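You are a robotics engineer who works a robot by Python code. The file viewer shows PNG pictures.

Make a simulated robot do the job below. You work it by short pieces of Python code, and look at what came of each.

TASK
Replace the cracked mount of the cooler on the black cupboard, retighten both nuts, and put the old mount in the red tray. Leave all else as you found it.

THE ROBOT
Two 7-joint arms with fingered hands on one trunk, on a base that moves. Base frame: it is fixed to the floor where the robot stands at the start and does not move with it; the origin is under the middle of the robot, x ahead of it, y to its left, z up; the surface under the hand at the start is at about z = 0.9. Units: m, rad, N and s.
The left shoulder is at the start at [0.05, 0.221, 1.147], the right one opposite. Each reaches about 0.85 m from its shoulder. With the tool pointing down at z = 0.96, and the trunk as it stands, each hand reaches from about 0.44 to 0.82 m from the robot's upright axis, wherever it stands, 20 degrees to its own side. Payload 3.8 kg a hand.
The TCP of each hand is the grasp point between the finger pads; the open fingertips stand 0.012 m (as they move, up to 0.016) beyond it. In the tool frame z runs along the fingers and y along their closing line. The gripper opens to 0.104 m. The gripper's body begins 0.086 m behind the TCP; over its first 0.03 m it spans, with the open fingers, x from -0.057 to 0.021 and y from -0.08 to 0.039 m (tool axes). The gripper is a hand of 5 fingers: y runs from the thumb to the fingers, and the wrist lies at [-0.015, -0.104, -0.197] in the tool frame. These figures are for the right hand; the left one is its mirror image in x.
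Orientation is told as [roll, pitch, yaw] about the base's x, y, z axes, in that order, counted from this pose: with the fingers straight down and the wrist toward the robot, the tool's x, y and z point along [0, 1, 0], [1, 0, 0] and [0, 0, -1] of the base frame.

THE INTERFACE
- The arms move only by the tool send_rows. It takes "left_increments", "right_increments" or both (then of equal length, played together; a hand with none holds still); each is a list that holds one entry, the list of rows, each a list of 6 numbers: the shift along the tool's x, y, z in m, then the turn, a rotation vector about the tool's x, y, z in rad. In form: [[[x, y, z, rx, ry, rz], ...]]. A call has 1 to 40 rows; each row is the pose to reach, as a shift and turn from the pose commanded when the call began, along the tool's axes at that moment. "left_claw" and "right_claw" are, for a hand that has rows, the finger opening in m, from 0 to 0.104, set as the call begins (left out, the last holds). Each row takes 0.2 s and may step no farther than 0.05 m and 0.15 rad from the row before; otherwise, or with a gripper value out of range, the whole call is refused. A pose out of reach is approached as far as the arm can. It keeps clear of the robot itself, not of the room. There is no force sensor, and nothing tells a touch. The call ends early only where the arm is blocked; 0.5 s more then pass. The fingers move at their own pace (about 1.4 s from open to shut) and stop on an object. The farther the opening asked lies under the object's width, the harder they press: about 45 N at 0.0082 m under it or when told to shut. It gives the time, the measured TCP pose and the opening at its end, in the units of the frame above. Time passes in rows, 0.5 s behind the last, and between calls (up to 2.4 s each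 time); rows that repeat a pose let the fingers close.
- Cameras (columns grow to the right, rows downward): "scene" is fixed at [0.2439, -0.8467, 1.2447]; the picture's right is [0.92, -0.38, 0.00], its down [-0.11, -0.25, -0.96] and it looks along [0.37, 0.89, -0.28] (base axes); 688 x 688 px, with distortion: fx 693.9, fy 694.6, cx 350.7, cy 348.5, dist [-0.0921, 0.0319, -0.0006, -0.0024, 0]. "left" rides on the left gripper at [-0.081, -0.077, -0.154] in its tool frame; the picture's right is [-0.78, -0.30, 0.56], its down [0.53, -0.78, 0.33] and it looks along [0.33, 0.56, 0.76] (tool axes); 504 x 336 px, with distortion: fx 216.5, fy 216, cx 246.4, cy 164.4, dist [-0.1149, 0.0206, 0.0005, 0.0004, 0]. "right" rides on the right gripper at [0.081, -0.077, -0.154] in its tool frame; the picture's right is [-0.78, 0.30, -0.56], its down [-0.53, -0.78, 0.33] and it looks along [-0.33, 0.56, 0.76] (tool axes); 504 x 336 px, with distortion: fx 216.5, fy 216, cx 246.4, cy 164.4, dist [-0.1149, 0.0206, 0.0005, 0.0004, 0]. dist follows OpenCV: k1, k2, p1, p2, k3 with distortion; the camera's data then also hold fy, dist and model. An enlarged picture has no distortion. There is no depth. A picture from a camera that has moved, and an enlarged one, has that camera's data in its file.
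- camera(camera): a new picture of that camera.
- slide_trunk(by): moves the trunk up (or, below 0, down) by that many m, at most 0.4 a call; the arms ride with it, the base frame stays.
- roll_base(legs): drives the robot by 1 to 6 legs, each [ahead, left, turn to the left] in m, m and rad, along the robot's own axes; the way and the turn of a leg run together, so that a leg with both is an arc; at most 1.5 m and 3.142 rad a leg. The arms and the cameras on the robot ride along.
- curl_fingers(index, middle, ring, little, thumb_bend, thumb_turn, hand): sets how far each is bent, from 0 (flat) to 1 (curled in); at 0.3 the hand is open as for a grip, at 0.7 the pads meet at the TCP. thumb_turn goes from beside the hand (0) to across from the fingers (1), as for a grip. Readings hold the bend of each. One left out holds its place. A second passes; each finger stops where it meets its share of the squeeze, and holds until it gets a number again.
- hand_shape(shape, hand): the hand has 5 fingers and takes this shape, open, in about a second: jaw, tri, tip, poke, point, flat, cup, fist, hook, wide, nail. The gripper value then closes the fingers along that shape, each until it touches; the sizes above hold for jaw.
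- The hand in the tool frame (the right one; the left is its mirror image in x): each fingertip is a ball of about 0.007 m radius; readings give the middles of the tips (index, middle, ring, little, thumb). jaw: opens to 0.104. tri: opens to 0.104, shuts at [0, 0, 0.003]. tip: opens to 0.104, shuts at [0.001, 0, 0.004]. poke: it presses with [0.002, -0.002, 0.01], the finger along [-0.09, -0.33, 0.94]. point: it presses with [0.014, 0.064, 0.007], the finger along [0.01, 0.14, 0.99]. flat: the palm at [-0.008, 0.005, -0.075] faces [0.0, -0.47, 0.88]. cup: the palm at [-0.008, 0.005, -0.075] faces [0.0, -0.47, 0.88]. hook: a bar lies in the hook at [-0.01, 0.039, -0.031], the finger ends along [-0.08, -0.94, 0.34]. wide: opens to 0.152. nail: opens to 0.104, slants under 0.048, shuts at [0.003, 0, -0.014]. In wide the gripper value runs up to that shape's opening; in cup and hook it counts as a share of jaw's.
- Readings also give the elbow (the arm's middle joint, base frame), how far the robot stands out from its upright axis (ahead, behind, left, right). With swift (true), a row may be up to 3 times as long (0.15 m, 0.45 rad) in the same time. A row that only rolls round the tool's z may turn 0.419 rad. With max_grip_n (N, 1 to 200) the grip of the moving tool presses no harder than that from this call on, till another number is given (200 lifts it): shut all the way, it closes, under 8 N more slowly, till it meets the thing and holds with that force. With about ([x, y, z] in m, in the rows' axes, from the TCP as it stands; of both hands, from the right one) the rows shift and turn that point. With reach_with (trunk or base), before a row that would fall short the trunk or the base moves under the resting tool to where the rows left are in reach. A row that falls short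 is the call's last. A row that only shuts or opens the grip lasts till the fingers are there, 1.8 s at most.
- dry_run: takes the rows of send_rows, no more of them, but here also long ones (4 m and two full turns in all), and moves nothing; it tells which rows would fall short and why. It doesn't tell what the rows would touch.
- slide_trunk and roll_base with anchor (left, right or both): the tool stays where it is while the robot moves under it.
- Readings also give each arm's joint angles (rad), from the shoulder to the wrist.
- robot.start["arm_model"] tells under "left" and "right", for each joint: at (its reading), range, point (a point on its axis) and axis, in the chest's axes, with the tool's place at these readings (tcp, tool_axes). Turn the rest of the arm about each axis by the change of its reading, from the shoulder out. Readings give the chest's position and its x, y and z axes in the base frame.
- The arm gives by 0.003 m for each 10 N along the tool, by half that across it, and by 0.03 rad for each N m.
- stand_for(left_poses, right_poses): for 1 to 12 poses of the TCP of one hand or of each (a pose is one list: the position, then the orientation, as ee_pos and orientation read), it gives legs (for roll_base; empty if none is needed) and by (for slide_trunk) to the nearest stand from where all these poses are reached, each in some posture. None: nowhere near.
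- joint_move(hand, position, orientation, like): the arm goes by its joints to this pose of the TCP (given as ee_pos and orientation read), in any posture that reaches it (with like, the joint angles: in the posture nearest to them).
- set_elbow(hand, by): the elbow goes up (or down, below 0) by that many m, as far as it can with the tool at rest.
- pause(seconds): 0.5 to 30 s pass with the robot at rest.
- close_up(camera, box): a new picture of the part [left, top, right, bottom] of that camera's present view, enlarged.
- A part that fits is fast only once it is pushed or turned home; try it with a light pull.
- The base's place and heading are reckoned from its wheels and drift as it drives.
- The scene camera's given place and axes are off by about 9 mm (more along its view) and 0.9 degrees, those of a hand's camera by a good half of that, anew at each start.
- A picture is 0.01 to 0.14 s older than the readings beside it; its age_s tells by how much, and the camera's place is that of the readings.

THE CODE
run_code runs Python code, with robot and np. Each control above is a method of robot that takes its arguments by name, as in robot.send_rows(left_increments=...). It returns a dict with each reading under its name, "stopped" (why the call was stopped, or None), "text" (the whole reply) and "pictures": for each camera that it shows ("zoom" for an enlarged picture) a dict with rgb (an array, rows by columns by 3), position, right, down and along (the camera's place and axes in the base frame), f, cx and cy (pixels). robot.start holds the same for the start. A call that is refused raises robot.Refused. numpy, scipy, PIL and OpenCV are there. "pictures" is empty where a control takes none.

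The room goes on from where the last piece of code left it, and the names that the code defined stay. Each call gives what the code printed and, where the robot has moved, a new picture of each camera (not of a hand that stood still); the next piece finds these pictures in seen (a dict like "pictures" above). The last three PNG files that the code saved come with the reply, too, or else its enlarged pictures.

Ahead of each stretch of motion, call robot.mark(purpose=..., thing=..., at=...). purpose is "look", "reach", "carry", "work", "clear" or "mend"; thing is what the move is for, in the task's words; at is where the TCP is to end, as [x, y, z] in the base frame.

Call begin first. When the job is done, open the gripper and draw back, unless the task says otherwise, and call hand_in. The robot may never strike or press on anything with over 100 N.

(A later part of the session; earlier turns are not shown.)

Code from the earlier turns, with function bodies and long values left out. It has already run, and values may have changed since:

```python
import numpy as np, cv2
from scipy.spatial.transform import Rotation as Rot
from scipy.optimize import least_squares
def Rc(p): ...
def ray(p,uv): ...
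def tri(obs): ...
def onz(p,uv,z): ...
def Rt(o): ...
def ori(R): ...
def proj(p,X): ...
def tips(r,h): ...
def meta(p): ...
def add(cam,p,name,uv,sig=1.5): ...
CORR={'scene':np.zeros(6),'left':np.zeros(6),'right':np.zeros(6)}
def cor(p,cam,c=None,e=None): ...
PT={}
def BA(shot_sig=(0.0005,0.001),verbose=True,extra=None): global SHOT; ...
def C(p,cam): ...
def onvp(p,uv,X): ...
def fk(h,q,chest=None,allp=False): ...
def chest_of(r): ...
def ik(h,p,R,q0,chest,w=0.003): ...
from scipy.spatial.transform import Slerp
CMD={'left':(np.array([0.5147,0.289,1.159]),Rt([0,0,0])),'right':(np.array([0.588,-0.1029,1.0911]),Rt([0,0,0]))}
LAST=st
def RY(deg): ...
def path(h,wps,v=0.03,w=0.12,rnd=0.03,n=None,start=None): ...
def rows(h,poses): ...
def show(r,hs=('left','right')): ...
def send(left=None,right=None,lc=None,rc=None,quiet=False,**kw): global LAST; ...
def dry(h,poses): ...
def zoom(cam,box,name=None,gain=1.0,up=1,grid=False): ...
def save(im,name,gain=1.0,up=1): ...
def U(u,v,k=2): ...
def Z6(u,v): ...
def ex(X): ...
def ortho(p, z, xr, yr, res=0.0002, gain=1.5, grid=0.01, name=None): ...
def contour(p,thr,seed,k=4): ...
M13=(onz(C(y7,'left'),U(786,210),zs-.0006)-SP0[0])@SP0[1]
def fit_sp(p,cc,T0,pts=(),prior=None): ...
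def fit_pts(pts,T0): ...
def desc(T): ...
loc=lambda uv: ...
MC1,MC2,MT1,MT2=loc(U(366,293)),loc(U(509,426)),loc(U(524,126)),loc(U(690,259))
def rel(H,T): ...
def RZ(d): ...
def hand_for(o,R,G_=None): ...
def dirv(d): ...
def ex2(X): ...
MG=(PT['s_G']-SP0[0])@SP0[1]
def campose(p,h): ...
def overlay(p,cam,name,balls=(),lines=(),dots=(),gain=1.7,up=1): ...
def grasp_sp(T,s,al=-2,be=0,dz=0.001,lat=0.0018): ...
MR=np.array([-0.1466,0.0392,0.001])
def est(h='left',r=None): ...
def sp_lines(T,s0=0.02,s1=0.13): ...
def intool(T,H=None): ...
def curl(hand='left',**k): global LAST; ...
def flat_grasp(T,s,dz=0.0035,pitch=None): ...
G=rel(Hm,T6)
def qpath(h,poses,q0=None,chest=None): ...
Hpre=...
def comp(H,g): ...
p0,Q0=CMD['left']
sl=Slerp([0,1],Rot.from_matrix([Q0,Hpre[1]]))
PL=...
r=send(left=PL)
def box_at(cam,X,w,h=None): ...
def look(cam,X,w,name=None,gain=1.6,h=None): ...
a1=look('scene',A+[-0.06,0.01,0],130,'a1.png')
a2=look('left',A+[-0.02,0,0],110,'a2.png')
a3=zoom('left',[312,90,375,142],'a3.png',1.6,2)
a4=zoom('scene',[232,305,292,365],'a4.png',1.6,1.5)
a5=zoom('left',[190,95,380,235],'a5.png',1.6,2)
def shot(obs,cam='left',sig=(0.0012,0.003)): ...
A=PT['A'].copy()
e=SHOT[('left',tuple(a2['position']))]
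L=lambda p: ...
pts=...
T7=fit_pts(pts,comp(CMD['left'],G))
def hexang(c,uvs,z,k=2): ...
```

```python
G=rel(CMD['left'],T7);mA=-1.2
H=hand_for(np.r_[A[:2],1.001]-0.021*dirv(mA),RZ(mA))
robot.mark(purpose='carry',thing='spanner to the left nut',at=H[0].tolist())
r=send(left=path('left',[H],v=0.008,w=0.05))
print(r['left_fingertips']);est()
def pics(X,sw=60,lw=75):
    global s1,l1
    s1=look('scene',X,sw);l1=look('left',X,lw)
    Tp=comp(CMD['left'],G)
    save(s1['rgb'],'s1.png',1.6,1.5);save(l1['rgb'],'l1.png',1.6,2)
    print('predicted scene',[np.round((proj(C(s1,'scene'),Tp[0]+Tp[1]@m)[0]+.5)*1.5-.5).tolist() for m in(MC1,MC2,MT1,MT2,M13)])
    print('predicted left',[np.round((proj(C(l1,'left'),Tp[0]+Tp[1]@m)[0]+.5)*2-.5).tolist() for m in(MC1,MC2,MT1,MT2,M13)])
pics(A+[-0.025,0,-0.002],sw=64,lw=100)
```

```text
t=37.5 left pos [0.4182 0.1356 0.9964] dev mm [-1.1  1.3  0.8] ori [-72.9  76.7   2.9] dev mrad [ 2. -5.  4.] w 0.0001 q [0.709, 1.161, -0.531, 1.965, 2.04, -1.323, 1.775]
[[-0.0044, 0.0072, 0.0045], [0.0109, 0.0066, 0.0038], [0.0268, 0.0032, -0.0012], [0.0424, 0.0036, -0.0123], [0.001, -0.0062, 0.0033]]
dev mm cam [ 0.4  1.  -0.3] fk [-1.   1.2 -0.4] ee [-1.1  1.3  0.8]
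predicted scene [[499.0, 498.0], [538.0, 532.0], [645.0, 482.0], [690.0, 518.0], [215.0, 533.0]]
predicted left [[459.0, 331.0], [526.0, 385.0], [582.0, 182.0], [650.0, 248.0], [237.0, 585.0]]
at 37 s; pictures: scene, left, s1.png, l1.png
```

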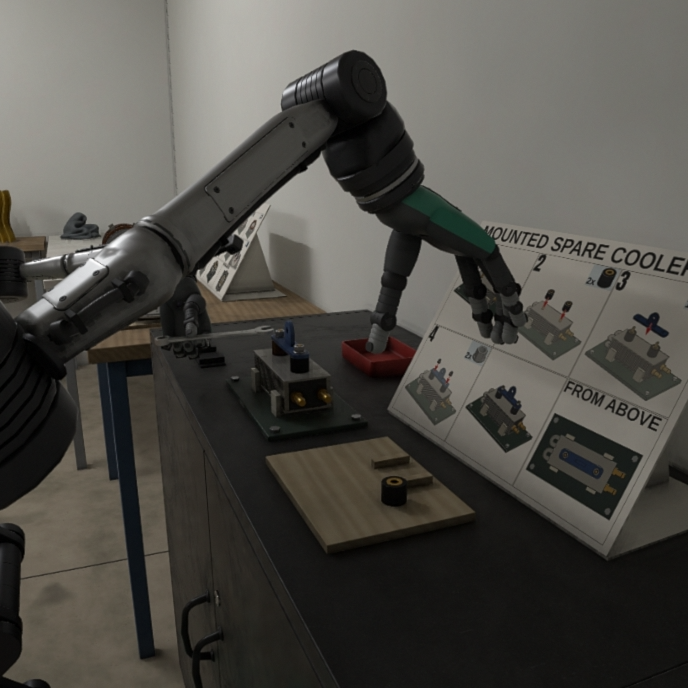

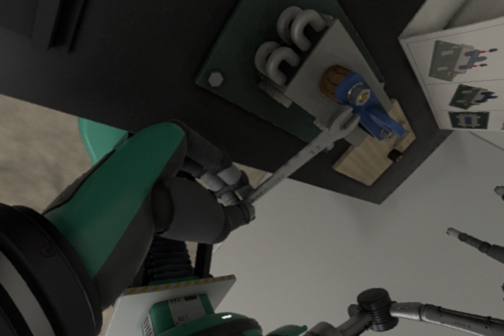

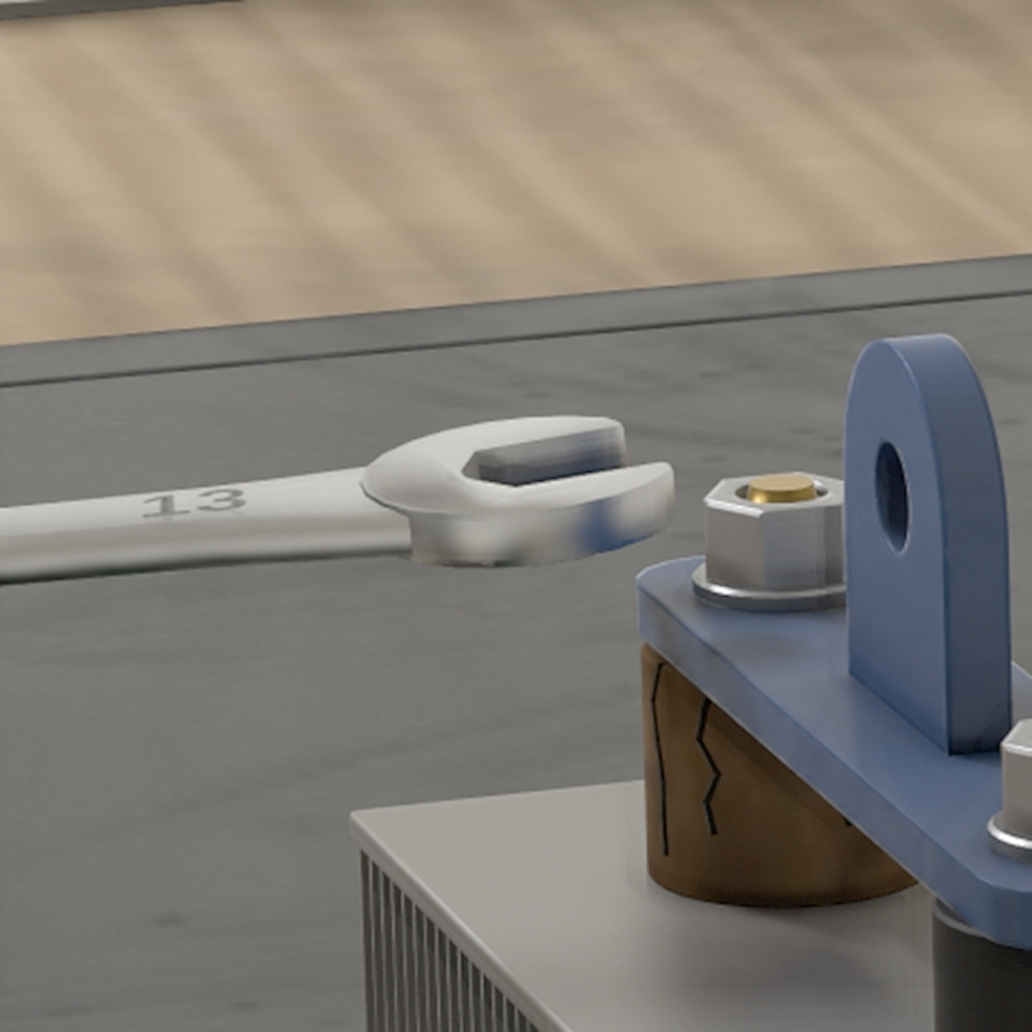

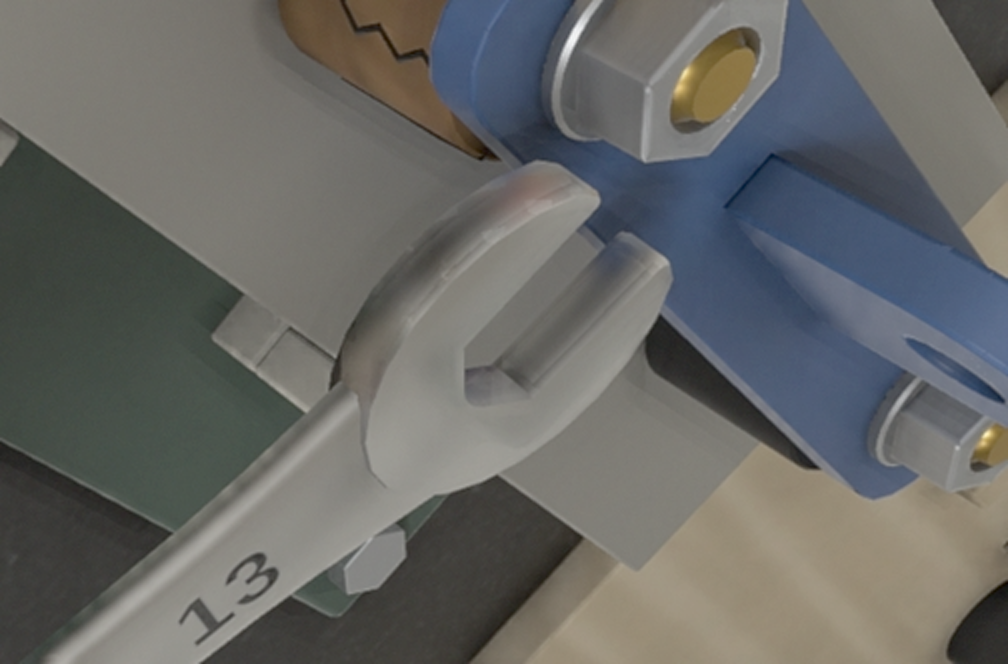

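```python
MM=dict(c1=MC1,c2=MC2,t1=MT1,t2=MT2,n=M13)
def measure(sc,lf,static,T0=None):
    e=shot([(l1,X,U(*uv),1.) for X,uv in static])
    cl=cor(l1,'left',e=e);cs=C(s1,'scene')
    pts=[(cl,MM[k],U(*uv),2 if k[0]=='t' else 1.2) for k,uv in lf.items()]+[(cs,MM[k],U(*uv,1.5),2 if k[0]=='t' else 1.5) for k,uv in sc.items()]
    T=fit_pts(pts,T0 or comp(CMD['left'],G));print(desc(T),[np.round(proj(p,T[0]+T[1]@m)[0]-u,1) for p,m,u,s in pts]);return T,cl
T8,cl=measure(dict(c1=(478,450),c2=(515,487),t1=(621,425),t2=(665,463),n=(193,503)),dict(c1=(463,346),c2=(528,394),t1=(598,206),t2=(661,263),n=(229,598)),[(A,(725,78)),(PT['nr'],(376,561))])
intool(T8);print('nut in spanner frame',T8[1].T@(A-T8[0]))
```

```text
shot corr [-1.4503 -1.4016  0.4848  0.0282 -1.1873  0.8945] res [-0.   0.5  0.2 -0.7]
centre [0.5198 0.1054 1.0052] roll 2.3 pitch -3.4 mouth -0.5 [array([ 1.9, -0.1]), array([2.2, 0.5]), array([ 1.4, -4.3]), array([ 2.8, -2. ]), array([ 0. , -1.4]), array([-3.7,  0.3]), array([-1.2,  1.6]), array([-2.8,  0.7]), array([-1. ,  2.5]), array([-1.9, -0.1])]
normal in tool [-0.1682 -0.9857 -0.0109] tail dir [ 0.9855 -0.1679 -0.0228]
0.02 world [0.5002 0.1091 1.0015] tool [-0.084   0.0121  0.0045]
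0.037 world [0.4839 0.1137 1.0007] tool [-0.0672  0.0093  0.0041]
0.054 world [0.4675 0.1182 0.9999] tool [-0.0505  0.0064  0.0037]
0.07 world [0.4521 0.1225 0.9992] tool [-0.0347  0.0037  0.0034]
0.1 world [0.4232 0.1305 0.9978] tool [-0.0051 -0.0013  0.0027]
0.152 world [0.3732 0.1443 0.9953] tool [ 0.0461 -0.01    0.0015]
nut in spanner frame [ 0.0225 -0.0026 -0.0049]
at 37 s; pictures: none, as the robot has not moved
```

```python
G=rel(CMD['left'],T8)
H=hand_for(np.r_[A[:2],0.9990]-0.0155*dirv(mA),RZ(mA)@Rot.from_euler('y',0.5,degrees=True).as_matrix())
r=send(left=path('left',[H],v=0.005,w=0.03))
print(r['left_fingertips']);est()
pics(A+[-0.02,0,-0.002],sw=64,lw=100)
```

```text
t=39.0 left pos [0.425  0.1339 0.9952] dev mm [-1.5  0.7  0. ] ori [-85.5  80.6 -10.7] dev mrad [ 3. -5. -4.] w 0.0001 q [0.742, 1.096, -0.555, 1.885, 2.07, -1.389, 1.778]
[[-0.008, 0.0041, 0.003], [0.0115, 0.003, 0.0014], [0.0269, 0.0014, -0.0022], [0.0427, 0.0019, -0.0131], [0.0028, -0.0035, 0.0017]]
dev mm cam [0.5 1.  0. ] fk [-1.6  0.5 -0.6] ee [-1.5  0.7  0. ]
predicted scene [[509.0, 513.0], [549.0, 547.0], [654.0, 498.0], [700.0, 534.0], [225.0, 545.0]]
predicted left [[444.0, 314.0], [510.0, 361.0], [577.0, 167.0], [643.0, 226.0], [209.0, 561.0]]
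at 39 s; pictures: scene, left, s1.png, l1.png
```

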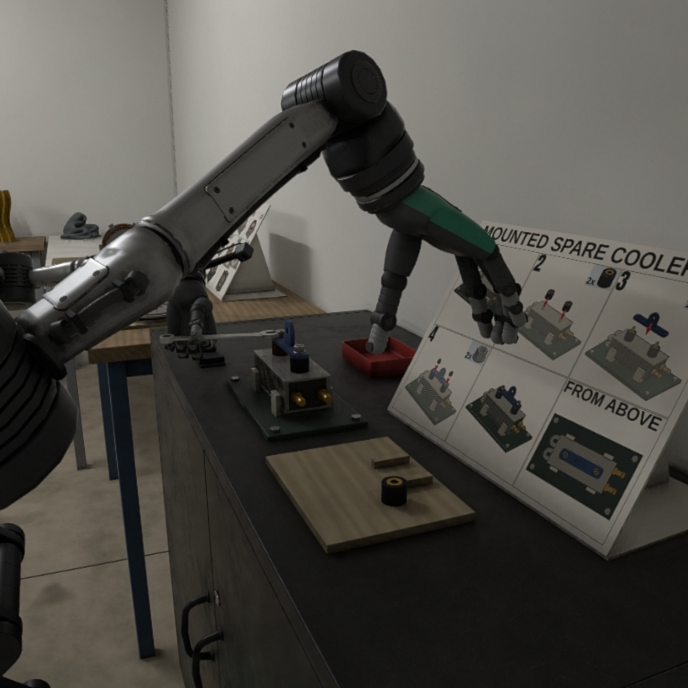

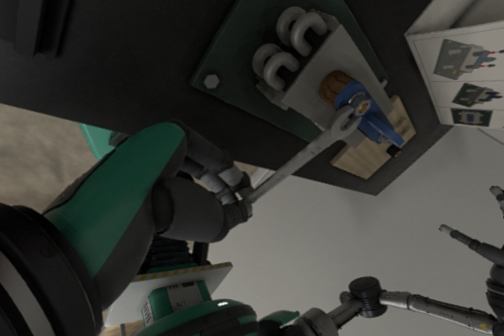

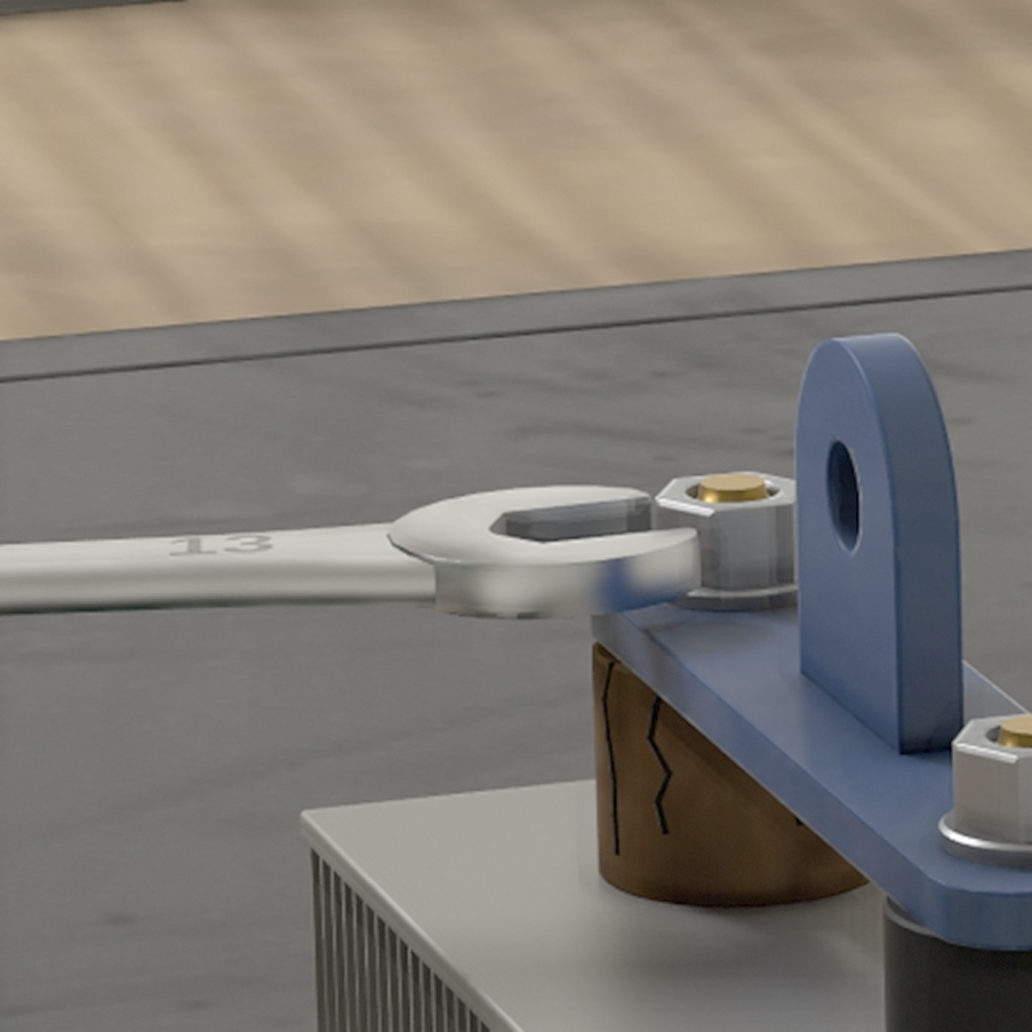

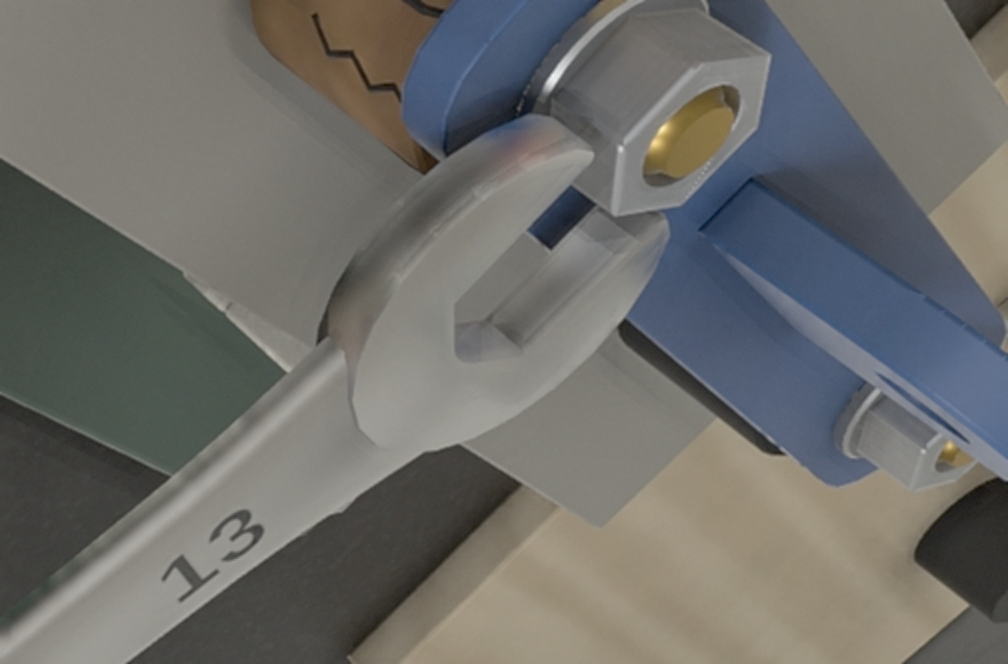

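```python
T9,cl=measure(dict(c1=(506,513),c2=(543,543),t1=(648,495),t2=(690,529),n=(221,545)),dict(c1=(453,303),c2=(522,348),t1=(593,160),t2=(663,219),n=(214,555)),[(A,(699,140))])
intool(T9);print('nut in spanner frame',T9[1].T@(A-T9[0]));print(LAST['left_bend'])
g1=look('scene',CMD['left'][0]+[-0.01,0,0],70,'g1.png');g2=look('left',CMD['left'][0],90,'g2.png',1.9)
```

```text
shot corr [-1.0356 -0.2752  0.3665 -0.5132  0.5295 -1.0526] res [-0.   0.1]
centre [0.5267 0.1028 0.9995] roll -0.7 pitch -0.0 mouth -0.9 [array([-0.7,  1.3]), array([-1.3,  2.8]), array([-3.6, -0.6]), array([-4.4, -0.2]), array([ 0.3, -1.6]), array([ 0.1, -2.1]), array([ 2.1, -0.6]), array([ 2. , -0.5]), array([ 4.6, -0.5]), array([1.2, 0.2])]
normal in tool [-0.1563 -0.9875 -0.0204] tail dir [ 0.9876 -0.1559 -0.018 ]
0.02 world [0.5069 0.1065 0.9969] tool [-0.0838  0.0118  0.0051]
0.037 world [0.4906 0.1112 0.9968] tool [-0.067   0.0092  0.0048]
0.054 world [0.4743 0.1158 0.9967] tool [-0.0502  0.0065  0.0045]
0.07 world [0.4589 0.1202 0.9967] tool [-0.0344  0.004   0.0042]
0.1 world [0.43   0.1285 0.9966] tool [-0.0048 -0.0007  0.0036]
0.152 world [0.38   0.1427 0.9964] tool [ 0.0465 -0.0088  0.0027]
nut in spanner frame [0.0159 0.0003 0.002 ]
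[0.71, 0.71, 0.72, 0.72, 0.71, 1.0]
at 39 s; pictures: g1.png, g2.png
```

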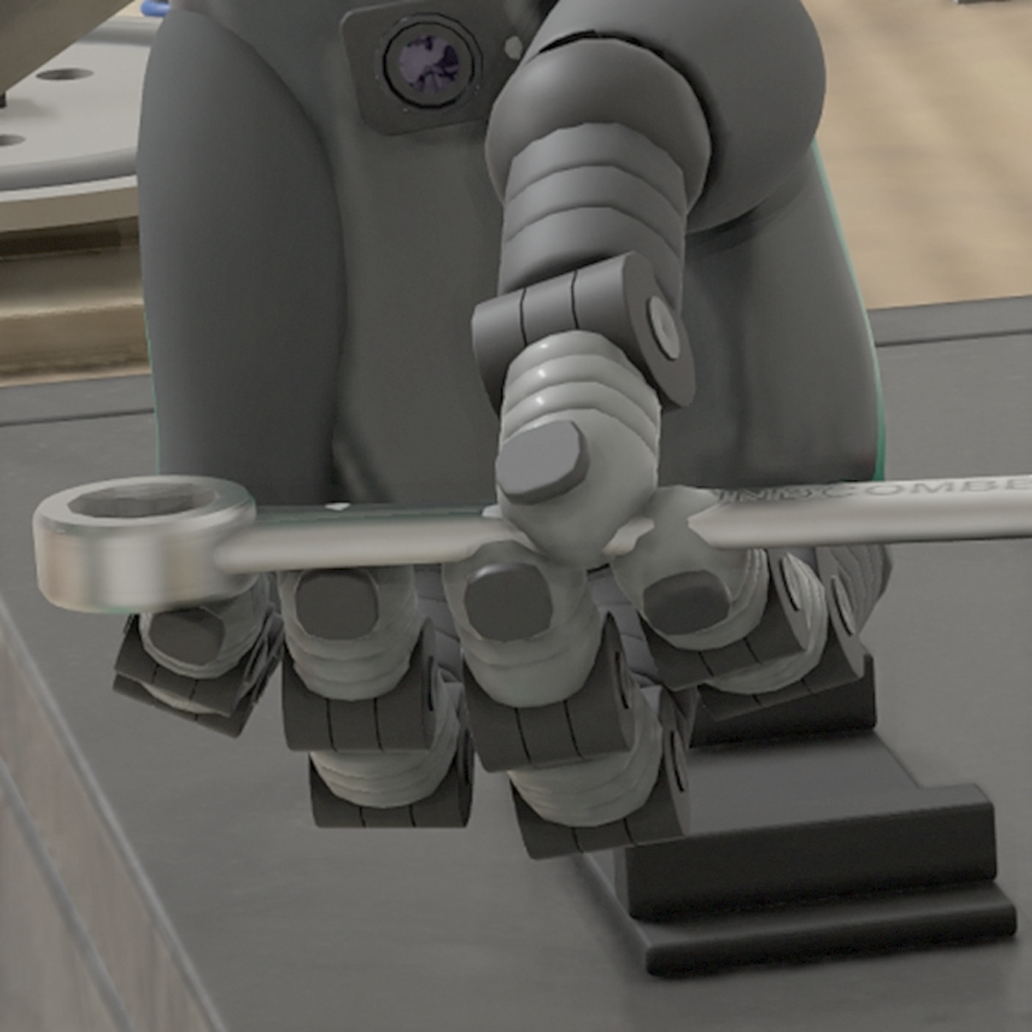

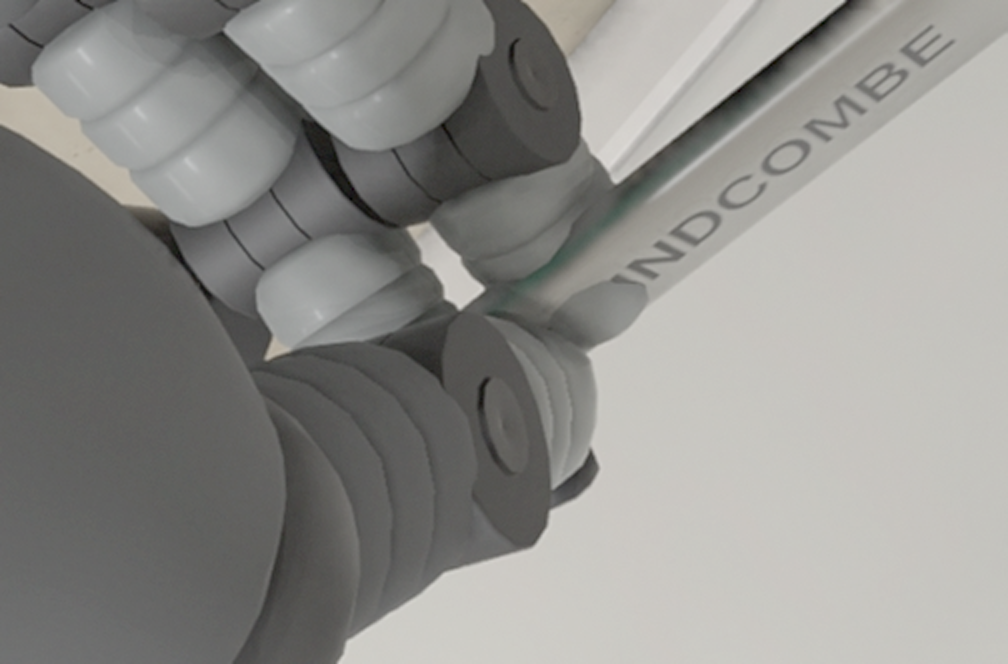

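```python
G=rel(CMD['left'],T9)
H=hand_for(np.r_[A[:2],0.9995]+0.0004*dirv(mA),RZ(mA))
robot.mark(purpose='work',thing='left nut: put the spanner on',at=H[0].tolist())
r=send(left=path('left',[H],v=0.006,w=0.03))
print(r['left_fingertips']);est()
pics(A+[-0.015,0,-0.002],sw=64,lw=100)
g1=look('scene',CMD['left'][0]+[-0.01,0,0],70,'g1.png')
```

```text
t=40.6 left pos [0.4427 0.1343 0.9961] dev mm [-0.2  0.5  0.5] ori [-82.4  80.7  -7.7] dev mrad [ 0. -4. -1.] w 0.0001 q [0.803, 1.038, -0.579, 1.813, 2.039, -1.435, 1.782]
[[-0.0047, 0.0035, 0.0028], [0.0122, 0.0031, 0.0035], [0.0268, 0.0018, -0.0021], [0.0419, 0.0005, -0.0129], [0.0028, -0.0035, 0.0017]]
dev mm cam [0.9 0.8 1.9] fk [-0.9  0.5  0.6] ee [-0.2  0.5  0.5]
predicted scene [[625.0, 492.0], [667.0, 525.0], [769.0, 477.0], [816.0, 512.0], [345.0, 526.0]]
predicted left [[549.0, 210.0], [618.0, 259.0], [683.0, 63.0], [753.0, 123.0], [311.0, 459.0]]
at 41 s; pictures: scene, left, s1.png, l1.png, g1.png
```

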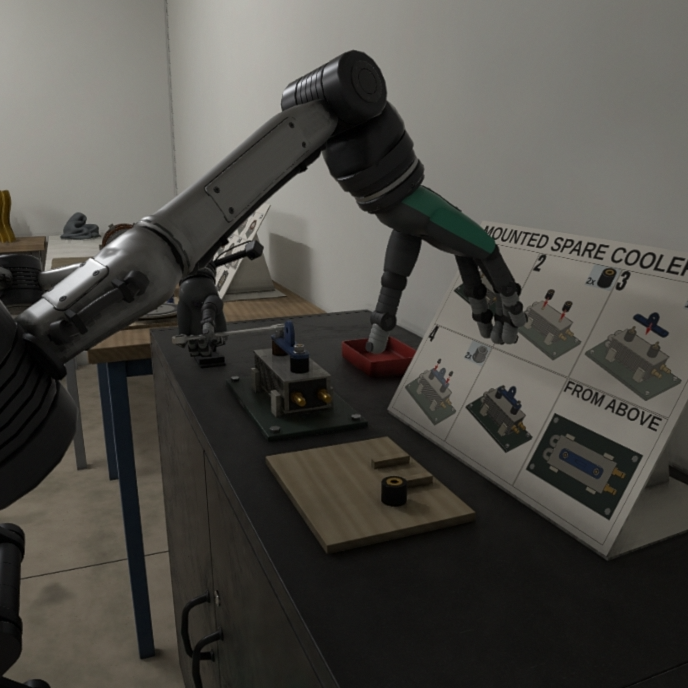

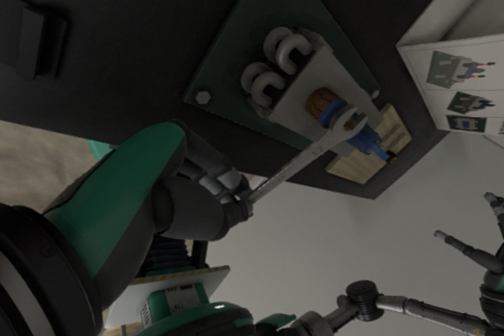

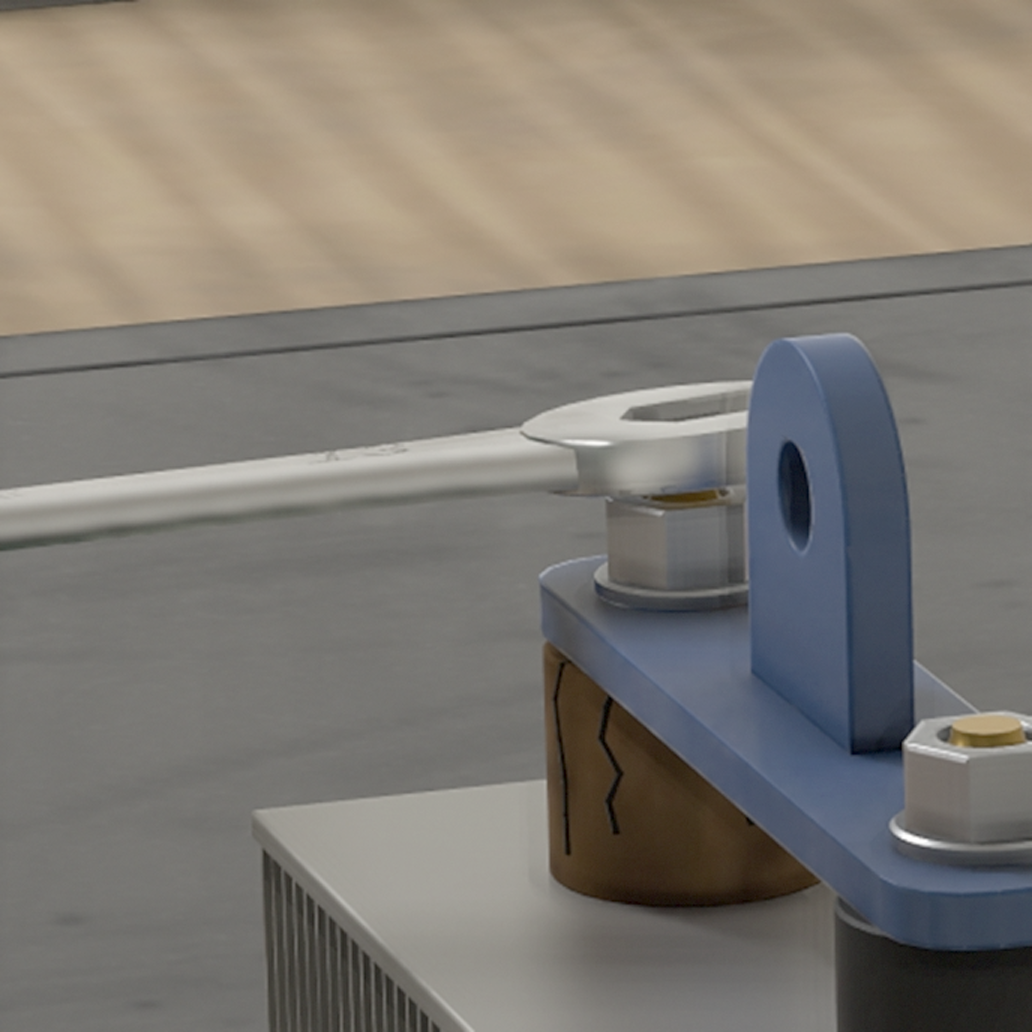

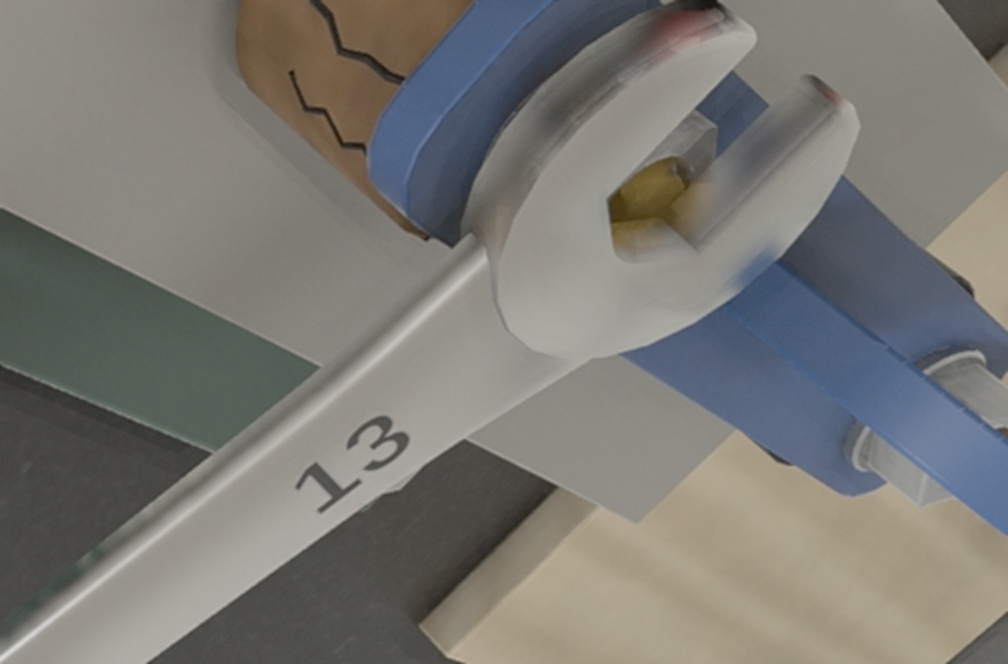

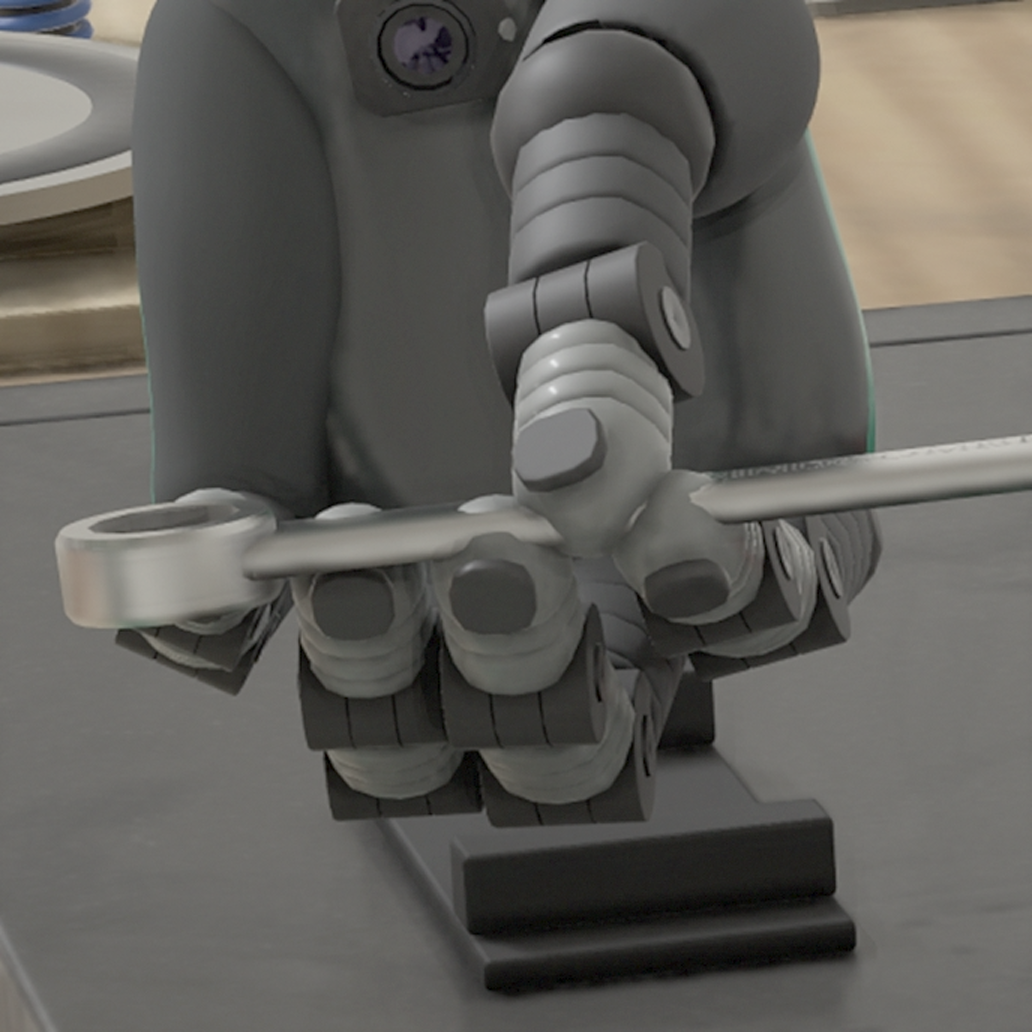

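```python
r=send(left=[CMD['left']]*2,max_grip_n=12)
print(r['left_fingertips'],r['left_bend'])
pics(A+[-0.015,0,0.002],sw=64,lw=100)
g1=look('scene',CMD['left'][0]+[-0.01,0,0],70,'g1.png')
```

```text
t=41.5 left pos [0.4426 0.1343 0.9961] dev mm [-0.3  0.5  0.5] ori [-82.4  80.8  -7.6] dev mrad [ 0. -3.  2.] w 0.0001 q [0.803, 1.038, -0.581, 1.813, 2.039, -1.435, 1.784]
[[-0.0062, 0.0036, 0.0031], [0.0105, 0.0047, 0.0042], [0.0274, 0.0018, -0.0024], [0.0419, 0.0009, -0.0129], [0.0003, -0.0034, 0.0024]] [0.71, 0.71, 0.72, 0.72, 0.7, 1.0]
predicted scene [[625.0, 540.0], [667.0, 574.0], [769.0, 525.0], [816.0, 560.0], [345.0, 575.0]]
predicted left [[522.0, 181.0], [590.0, 229.0], [656.0, 33.0], [726.0, 93.0], [283.0, 429.0]]
at 42 s; pictures: scene, s1.png, l1.png, g1.png
```

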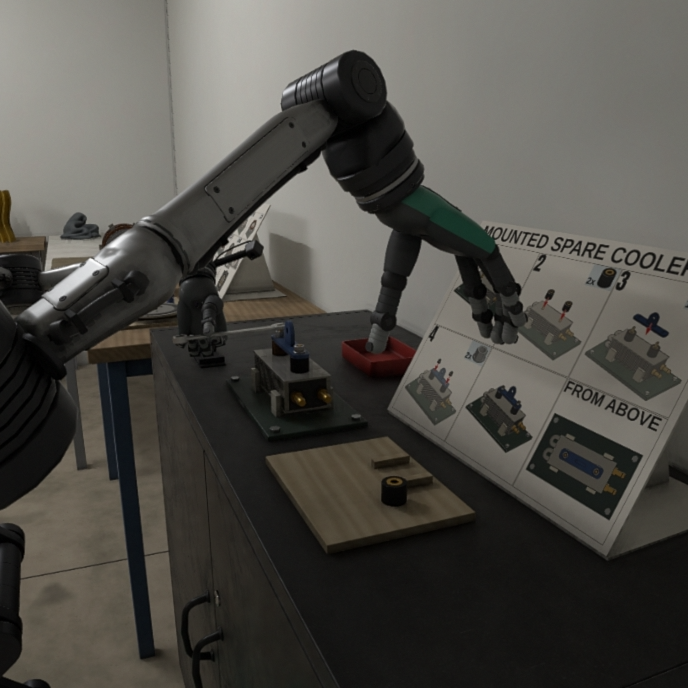

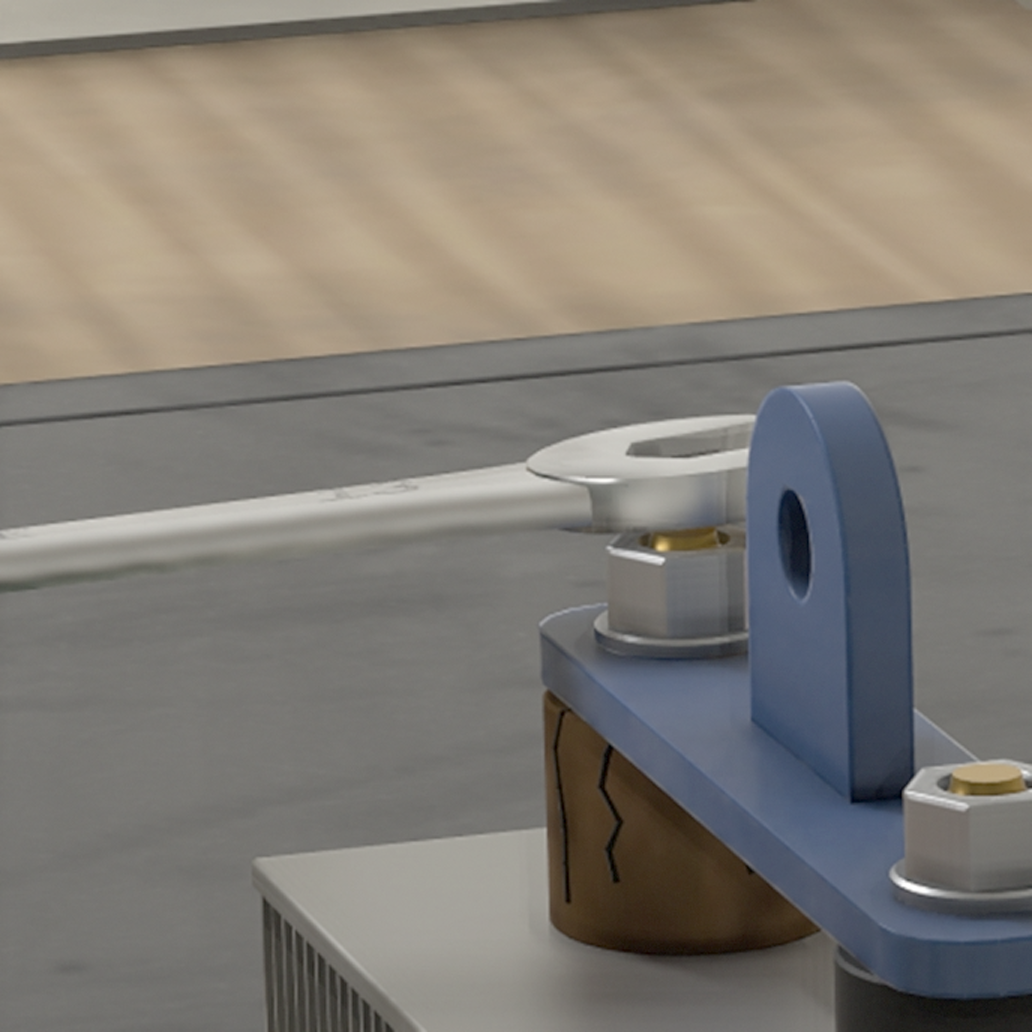

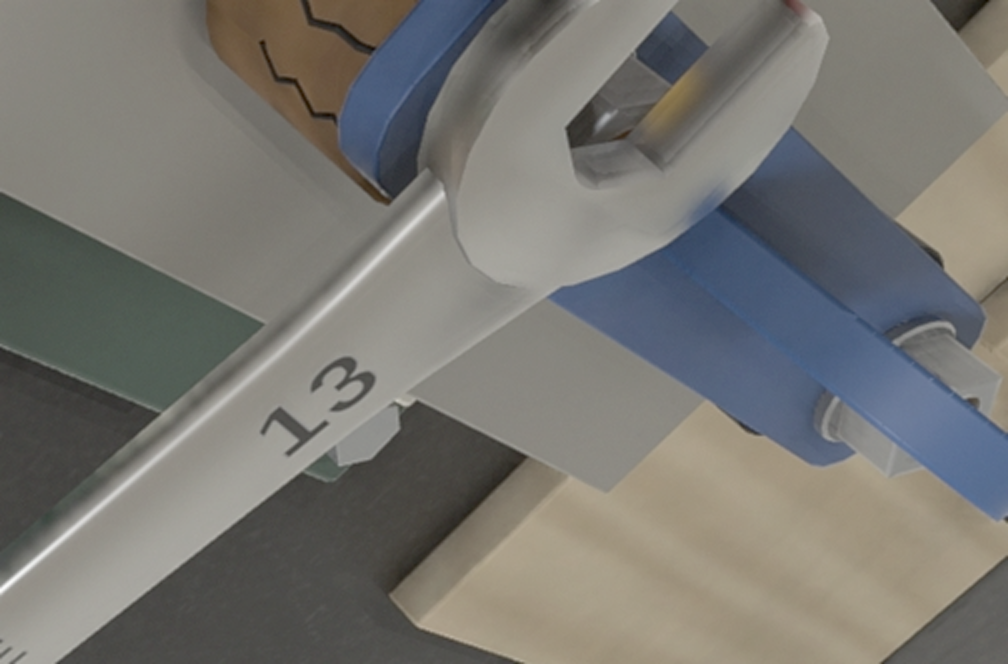

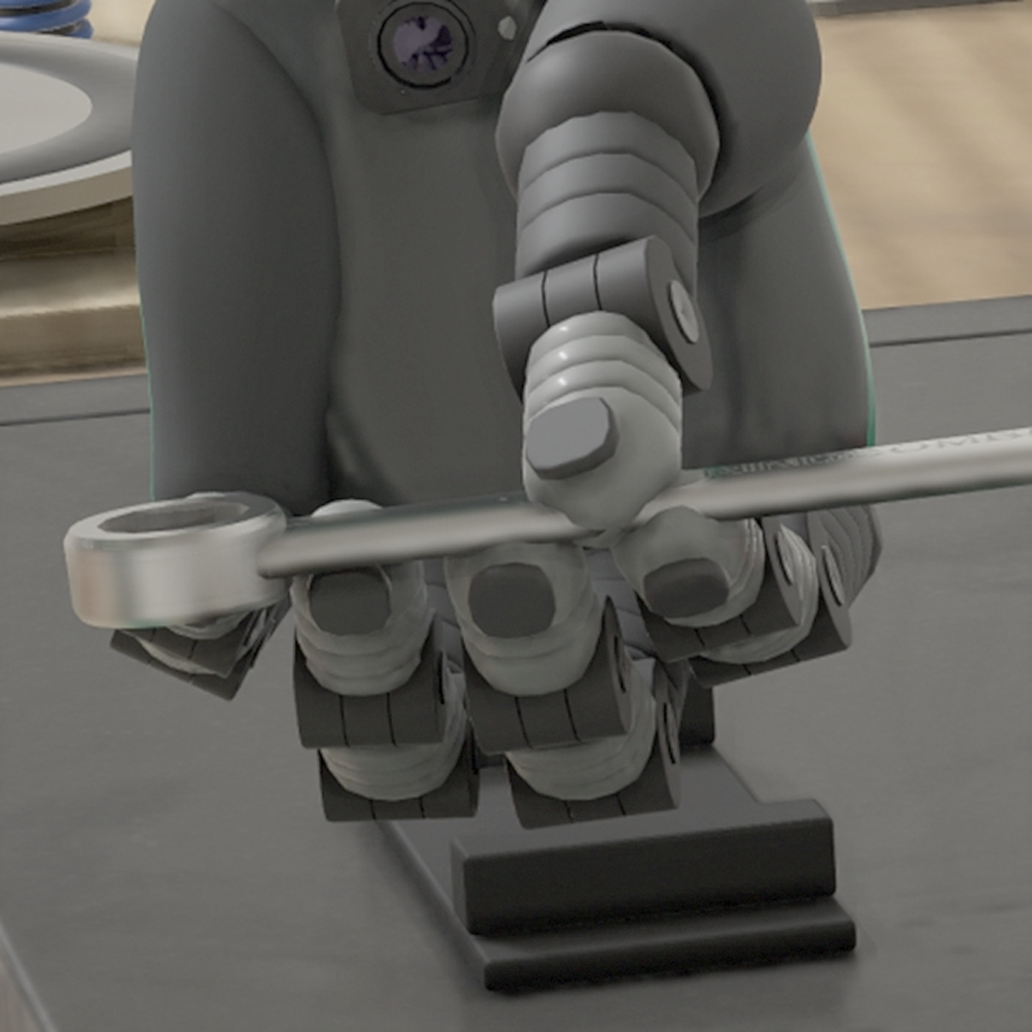

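```python
l1=zoom('left',[290,85,400,165],'l1.png',1.6,2)
l2=zoom('left',[180,20,330,120],'l2.png',1.6,2)
print(proj(C(l1,'left'),[PT['bnl'],A])*2,proj(C(l2,'left'),[PT['nl'],PT['c_nl'],PT['c_fl'],PT['fl']])*2)
```

```text
[[330.2534 713.2198]
 [489.2736 354.1939]] [[ 190.7398  527.7927]
 [ 580.7151  653.2237]
 [ 935.2125  184.8304]
 [ 671.4588 -314.0754]]
at 42 s; pictures: l1.png, l2.png
```

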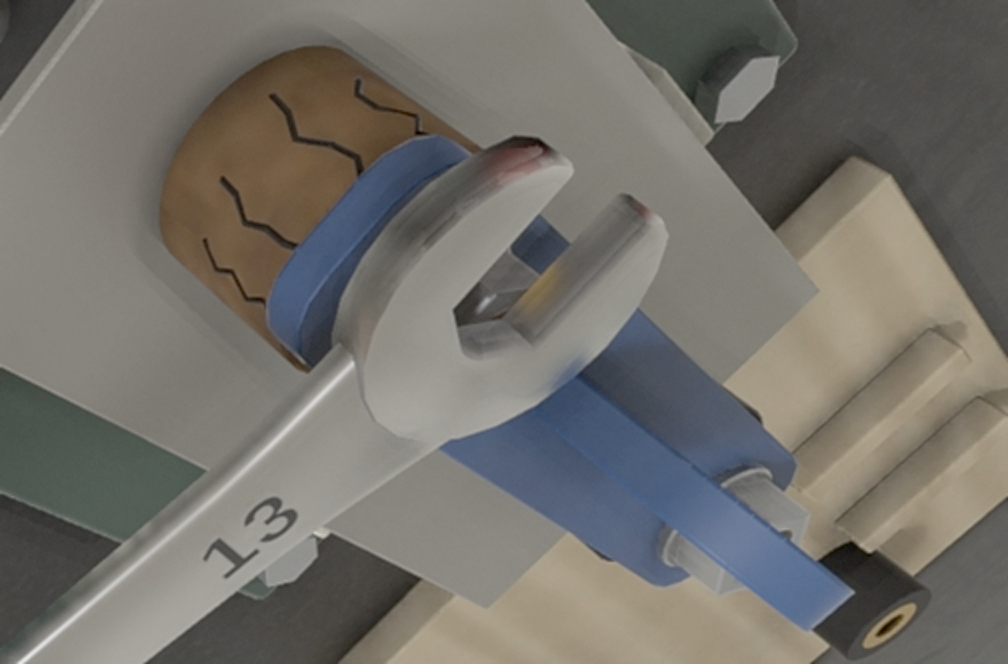

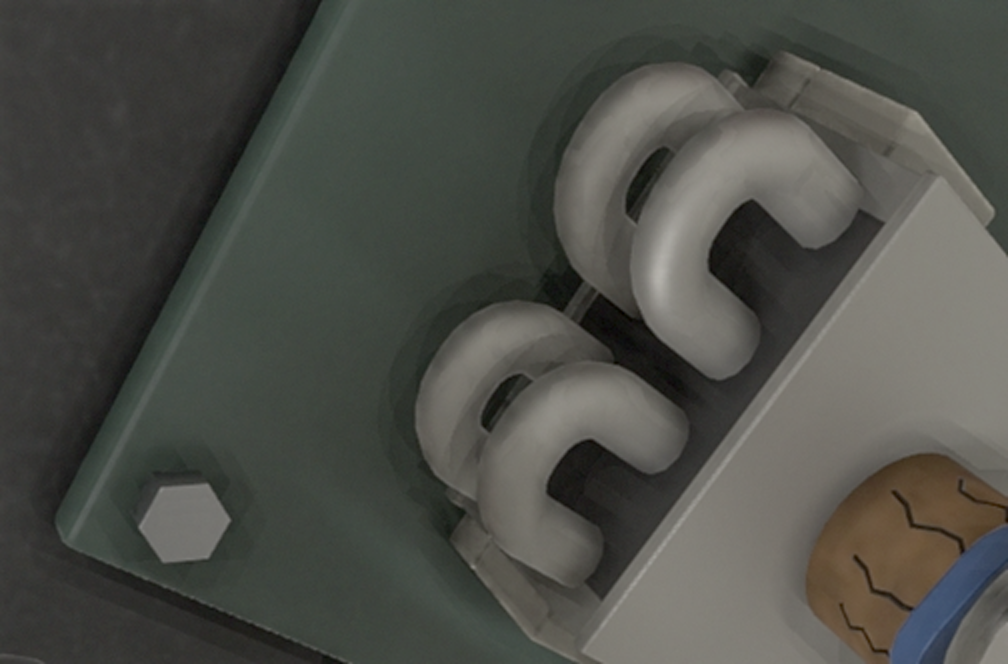

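```python
e=shot([(l2,PT['nl'],U(185,522),1),(l2,PT['c_nl'],U(580,652),1.5),(l2,PT['c_fl'],U(938,175),1.5),(l1,PT['fr'],U(747,88),1),(l1,PT['new'],U(890,627),1.5),(l1,PT['bfl'],U(890,175),1.5)])
cl=cor(l1,'left',e=e);cs=C(s1,'scene');cg=C(g1,'scene')
pts=[(cl,MC1,U(452,311),1.2),(cl,MC2,U(532,346),1.2),(cl,MT1,U(572,173),2),(cl,MT2,U(659,220),2),(cl,M13,U(251,538),1),(cs,MC1,U(634,443,1.5),2),(cs,MC2,U(681,457,1.5),2),(cs,M13,U(368,491,1.5),2),(cg,MR,U(176,518,1.5),2)]
T10=fit_pts(pts,comp(CMD['left'],G));print(desc(T10),[np.round(proj(p,T10[0]+T10[1]@m)[0]-u,1) for p,m,u,s in pts])
intool(T10);print('nut in spanner frame',T10[1].T@(A-T10[0]))
```

```text
shot corr [-0.6386 -1.7904 -0.6921  1.8285  0.9401  1.2903] res [ 0.5  0.6 -0.3 -0.7  0.1  0.2 -0.4 -0.1 -0.4 -0.9  0.5  0.5]
centre [0.5484 0.115  1.0068] roll -4.8 pitch -2.3 mouth 6.6 [array([-0.4,  0.2]), array([0.8, 1.5]), array([-1.2, -0.4]), array([-1.,  0.]), array([-0.9, -0.7]), array([-0.6, -2.7]), array([6.8, 0.3]), array([1.4, 0.6]), array([-4. , -0.1])]
normal in tool [-0.0878 -0.9926 -0.0834] tail dir [ 0.9881 -0.0973  0.1188]
0.02 world [0.5285 0.116  1.0032] tool [-0.0874  0.0062 -0.0054]
0.037 world [0.5117 0.1185 1.0021] tool [-0.0706  0.0046 -0.0034]
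0.054 world [0.4949 0.1209 1.0011] tool [-0.0538  0.0029 -0.0014]
0.07 world [0.4791 0.1233 1.0001] tool [-0.038   0.0014  0.0005]
0.1 world [0.4495 0.1277 0.9983] tool [-0.0083 -0.0015  0.0041]
0.152 world [0.3982 0.1352 0.9952] tool [ 0.043  -0.0066  0.0103]
nut in spanner frame [-0.0074 -0.011  -0.0059]
at 42 s; pictures: none, as the robot has not moved
```

```python
G=rel(CMD['left'],T10)
H1=hand_for(np.r_[A[:2],1.0068]-0.017*dirv(mA),RZ(mA));H2=hand_for(np.r_[A[:2],0.9995]-0.0185*dirv(mA),RZ(mA))
r=send(left=path('left',[H1,H2],v=0.008,w=0.04,rnd=0.005))
print(r['left_fingertips']);est()
pics(A+[-0.02,0,0],sw=64,lw=100)
g1=look('scene',CMD['left'][0]+[-0.01,0,0],70,'g1.png')
```

```text
t=43.4 left pos [0.4213 0.1376 0.9948] dev mm [-0.4  1.1 -0.2] ori [-46.   83.1  20.9] dev mrad [1. 1. 2.] w 0.0001 q [0.883, 1.005, -0.628, 1.787, 2.026, -1.6, 1.784]
[[-0.0051, 0.0042, 0.0048], [0.0114, 0.0031, 0.0025], [0.0275, 0.0056, -0.0018], [0.0425, 0.0011, -0.013], [0.0003, -0.0034, 0.0024]]
dev mm cam [ 2.3  1.3 -0.6] fk [-0.2  1.3 -1.2] ee [-0.4  1.1 -0.2]
predicted scene [[478.0, 526.0], [517.0, 560.0], [623.0, 511.0], [668.0, 547.0], [193.0, 561.0]]
predicted left [[390.0, 342.0], [486.0, 384.0], [529.0, 182.0], [630.0, 236.0], [153.0, 600.0]]
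at 43 s; pictures: scene, left, s1.png, l1.png, g1.png
```

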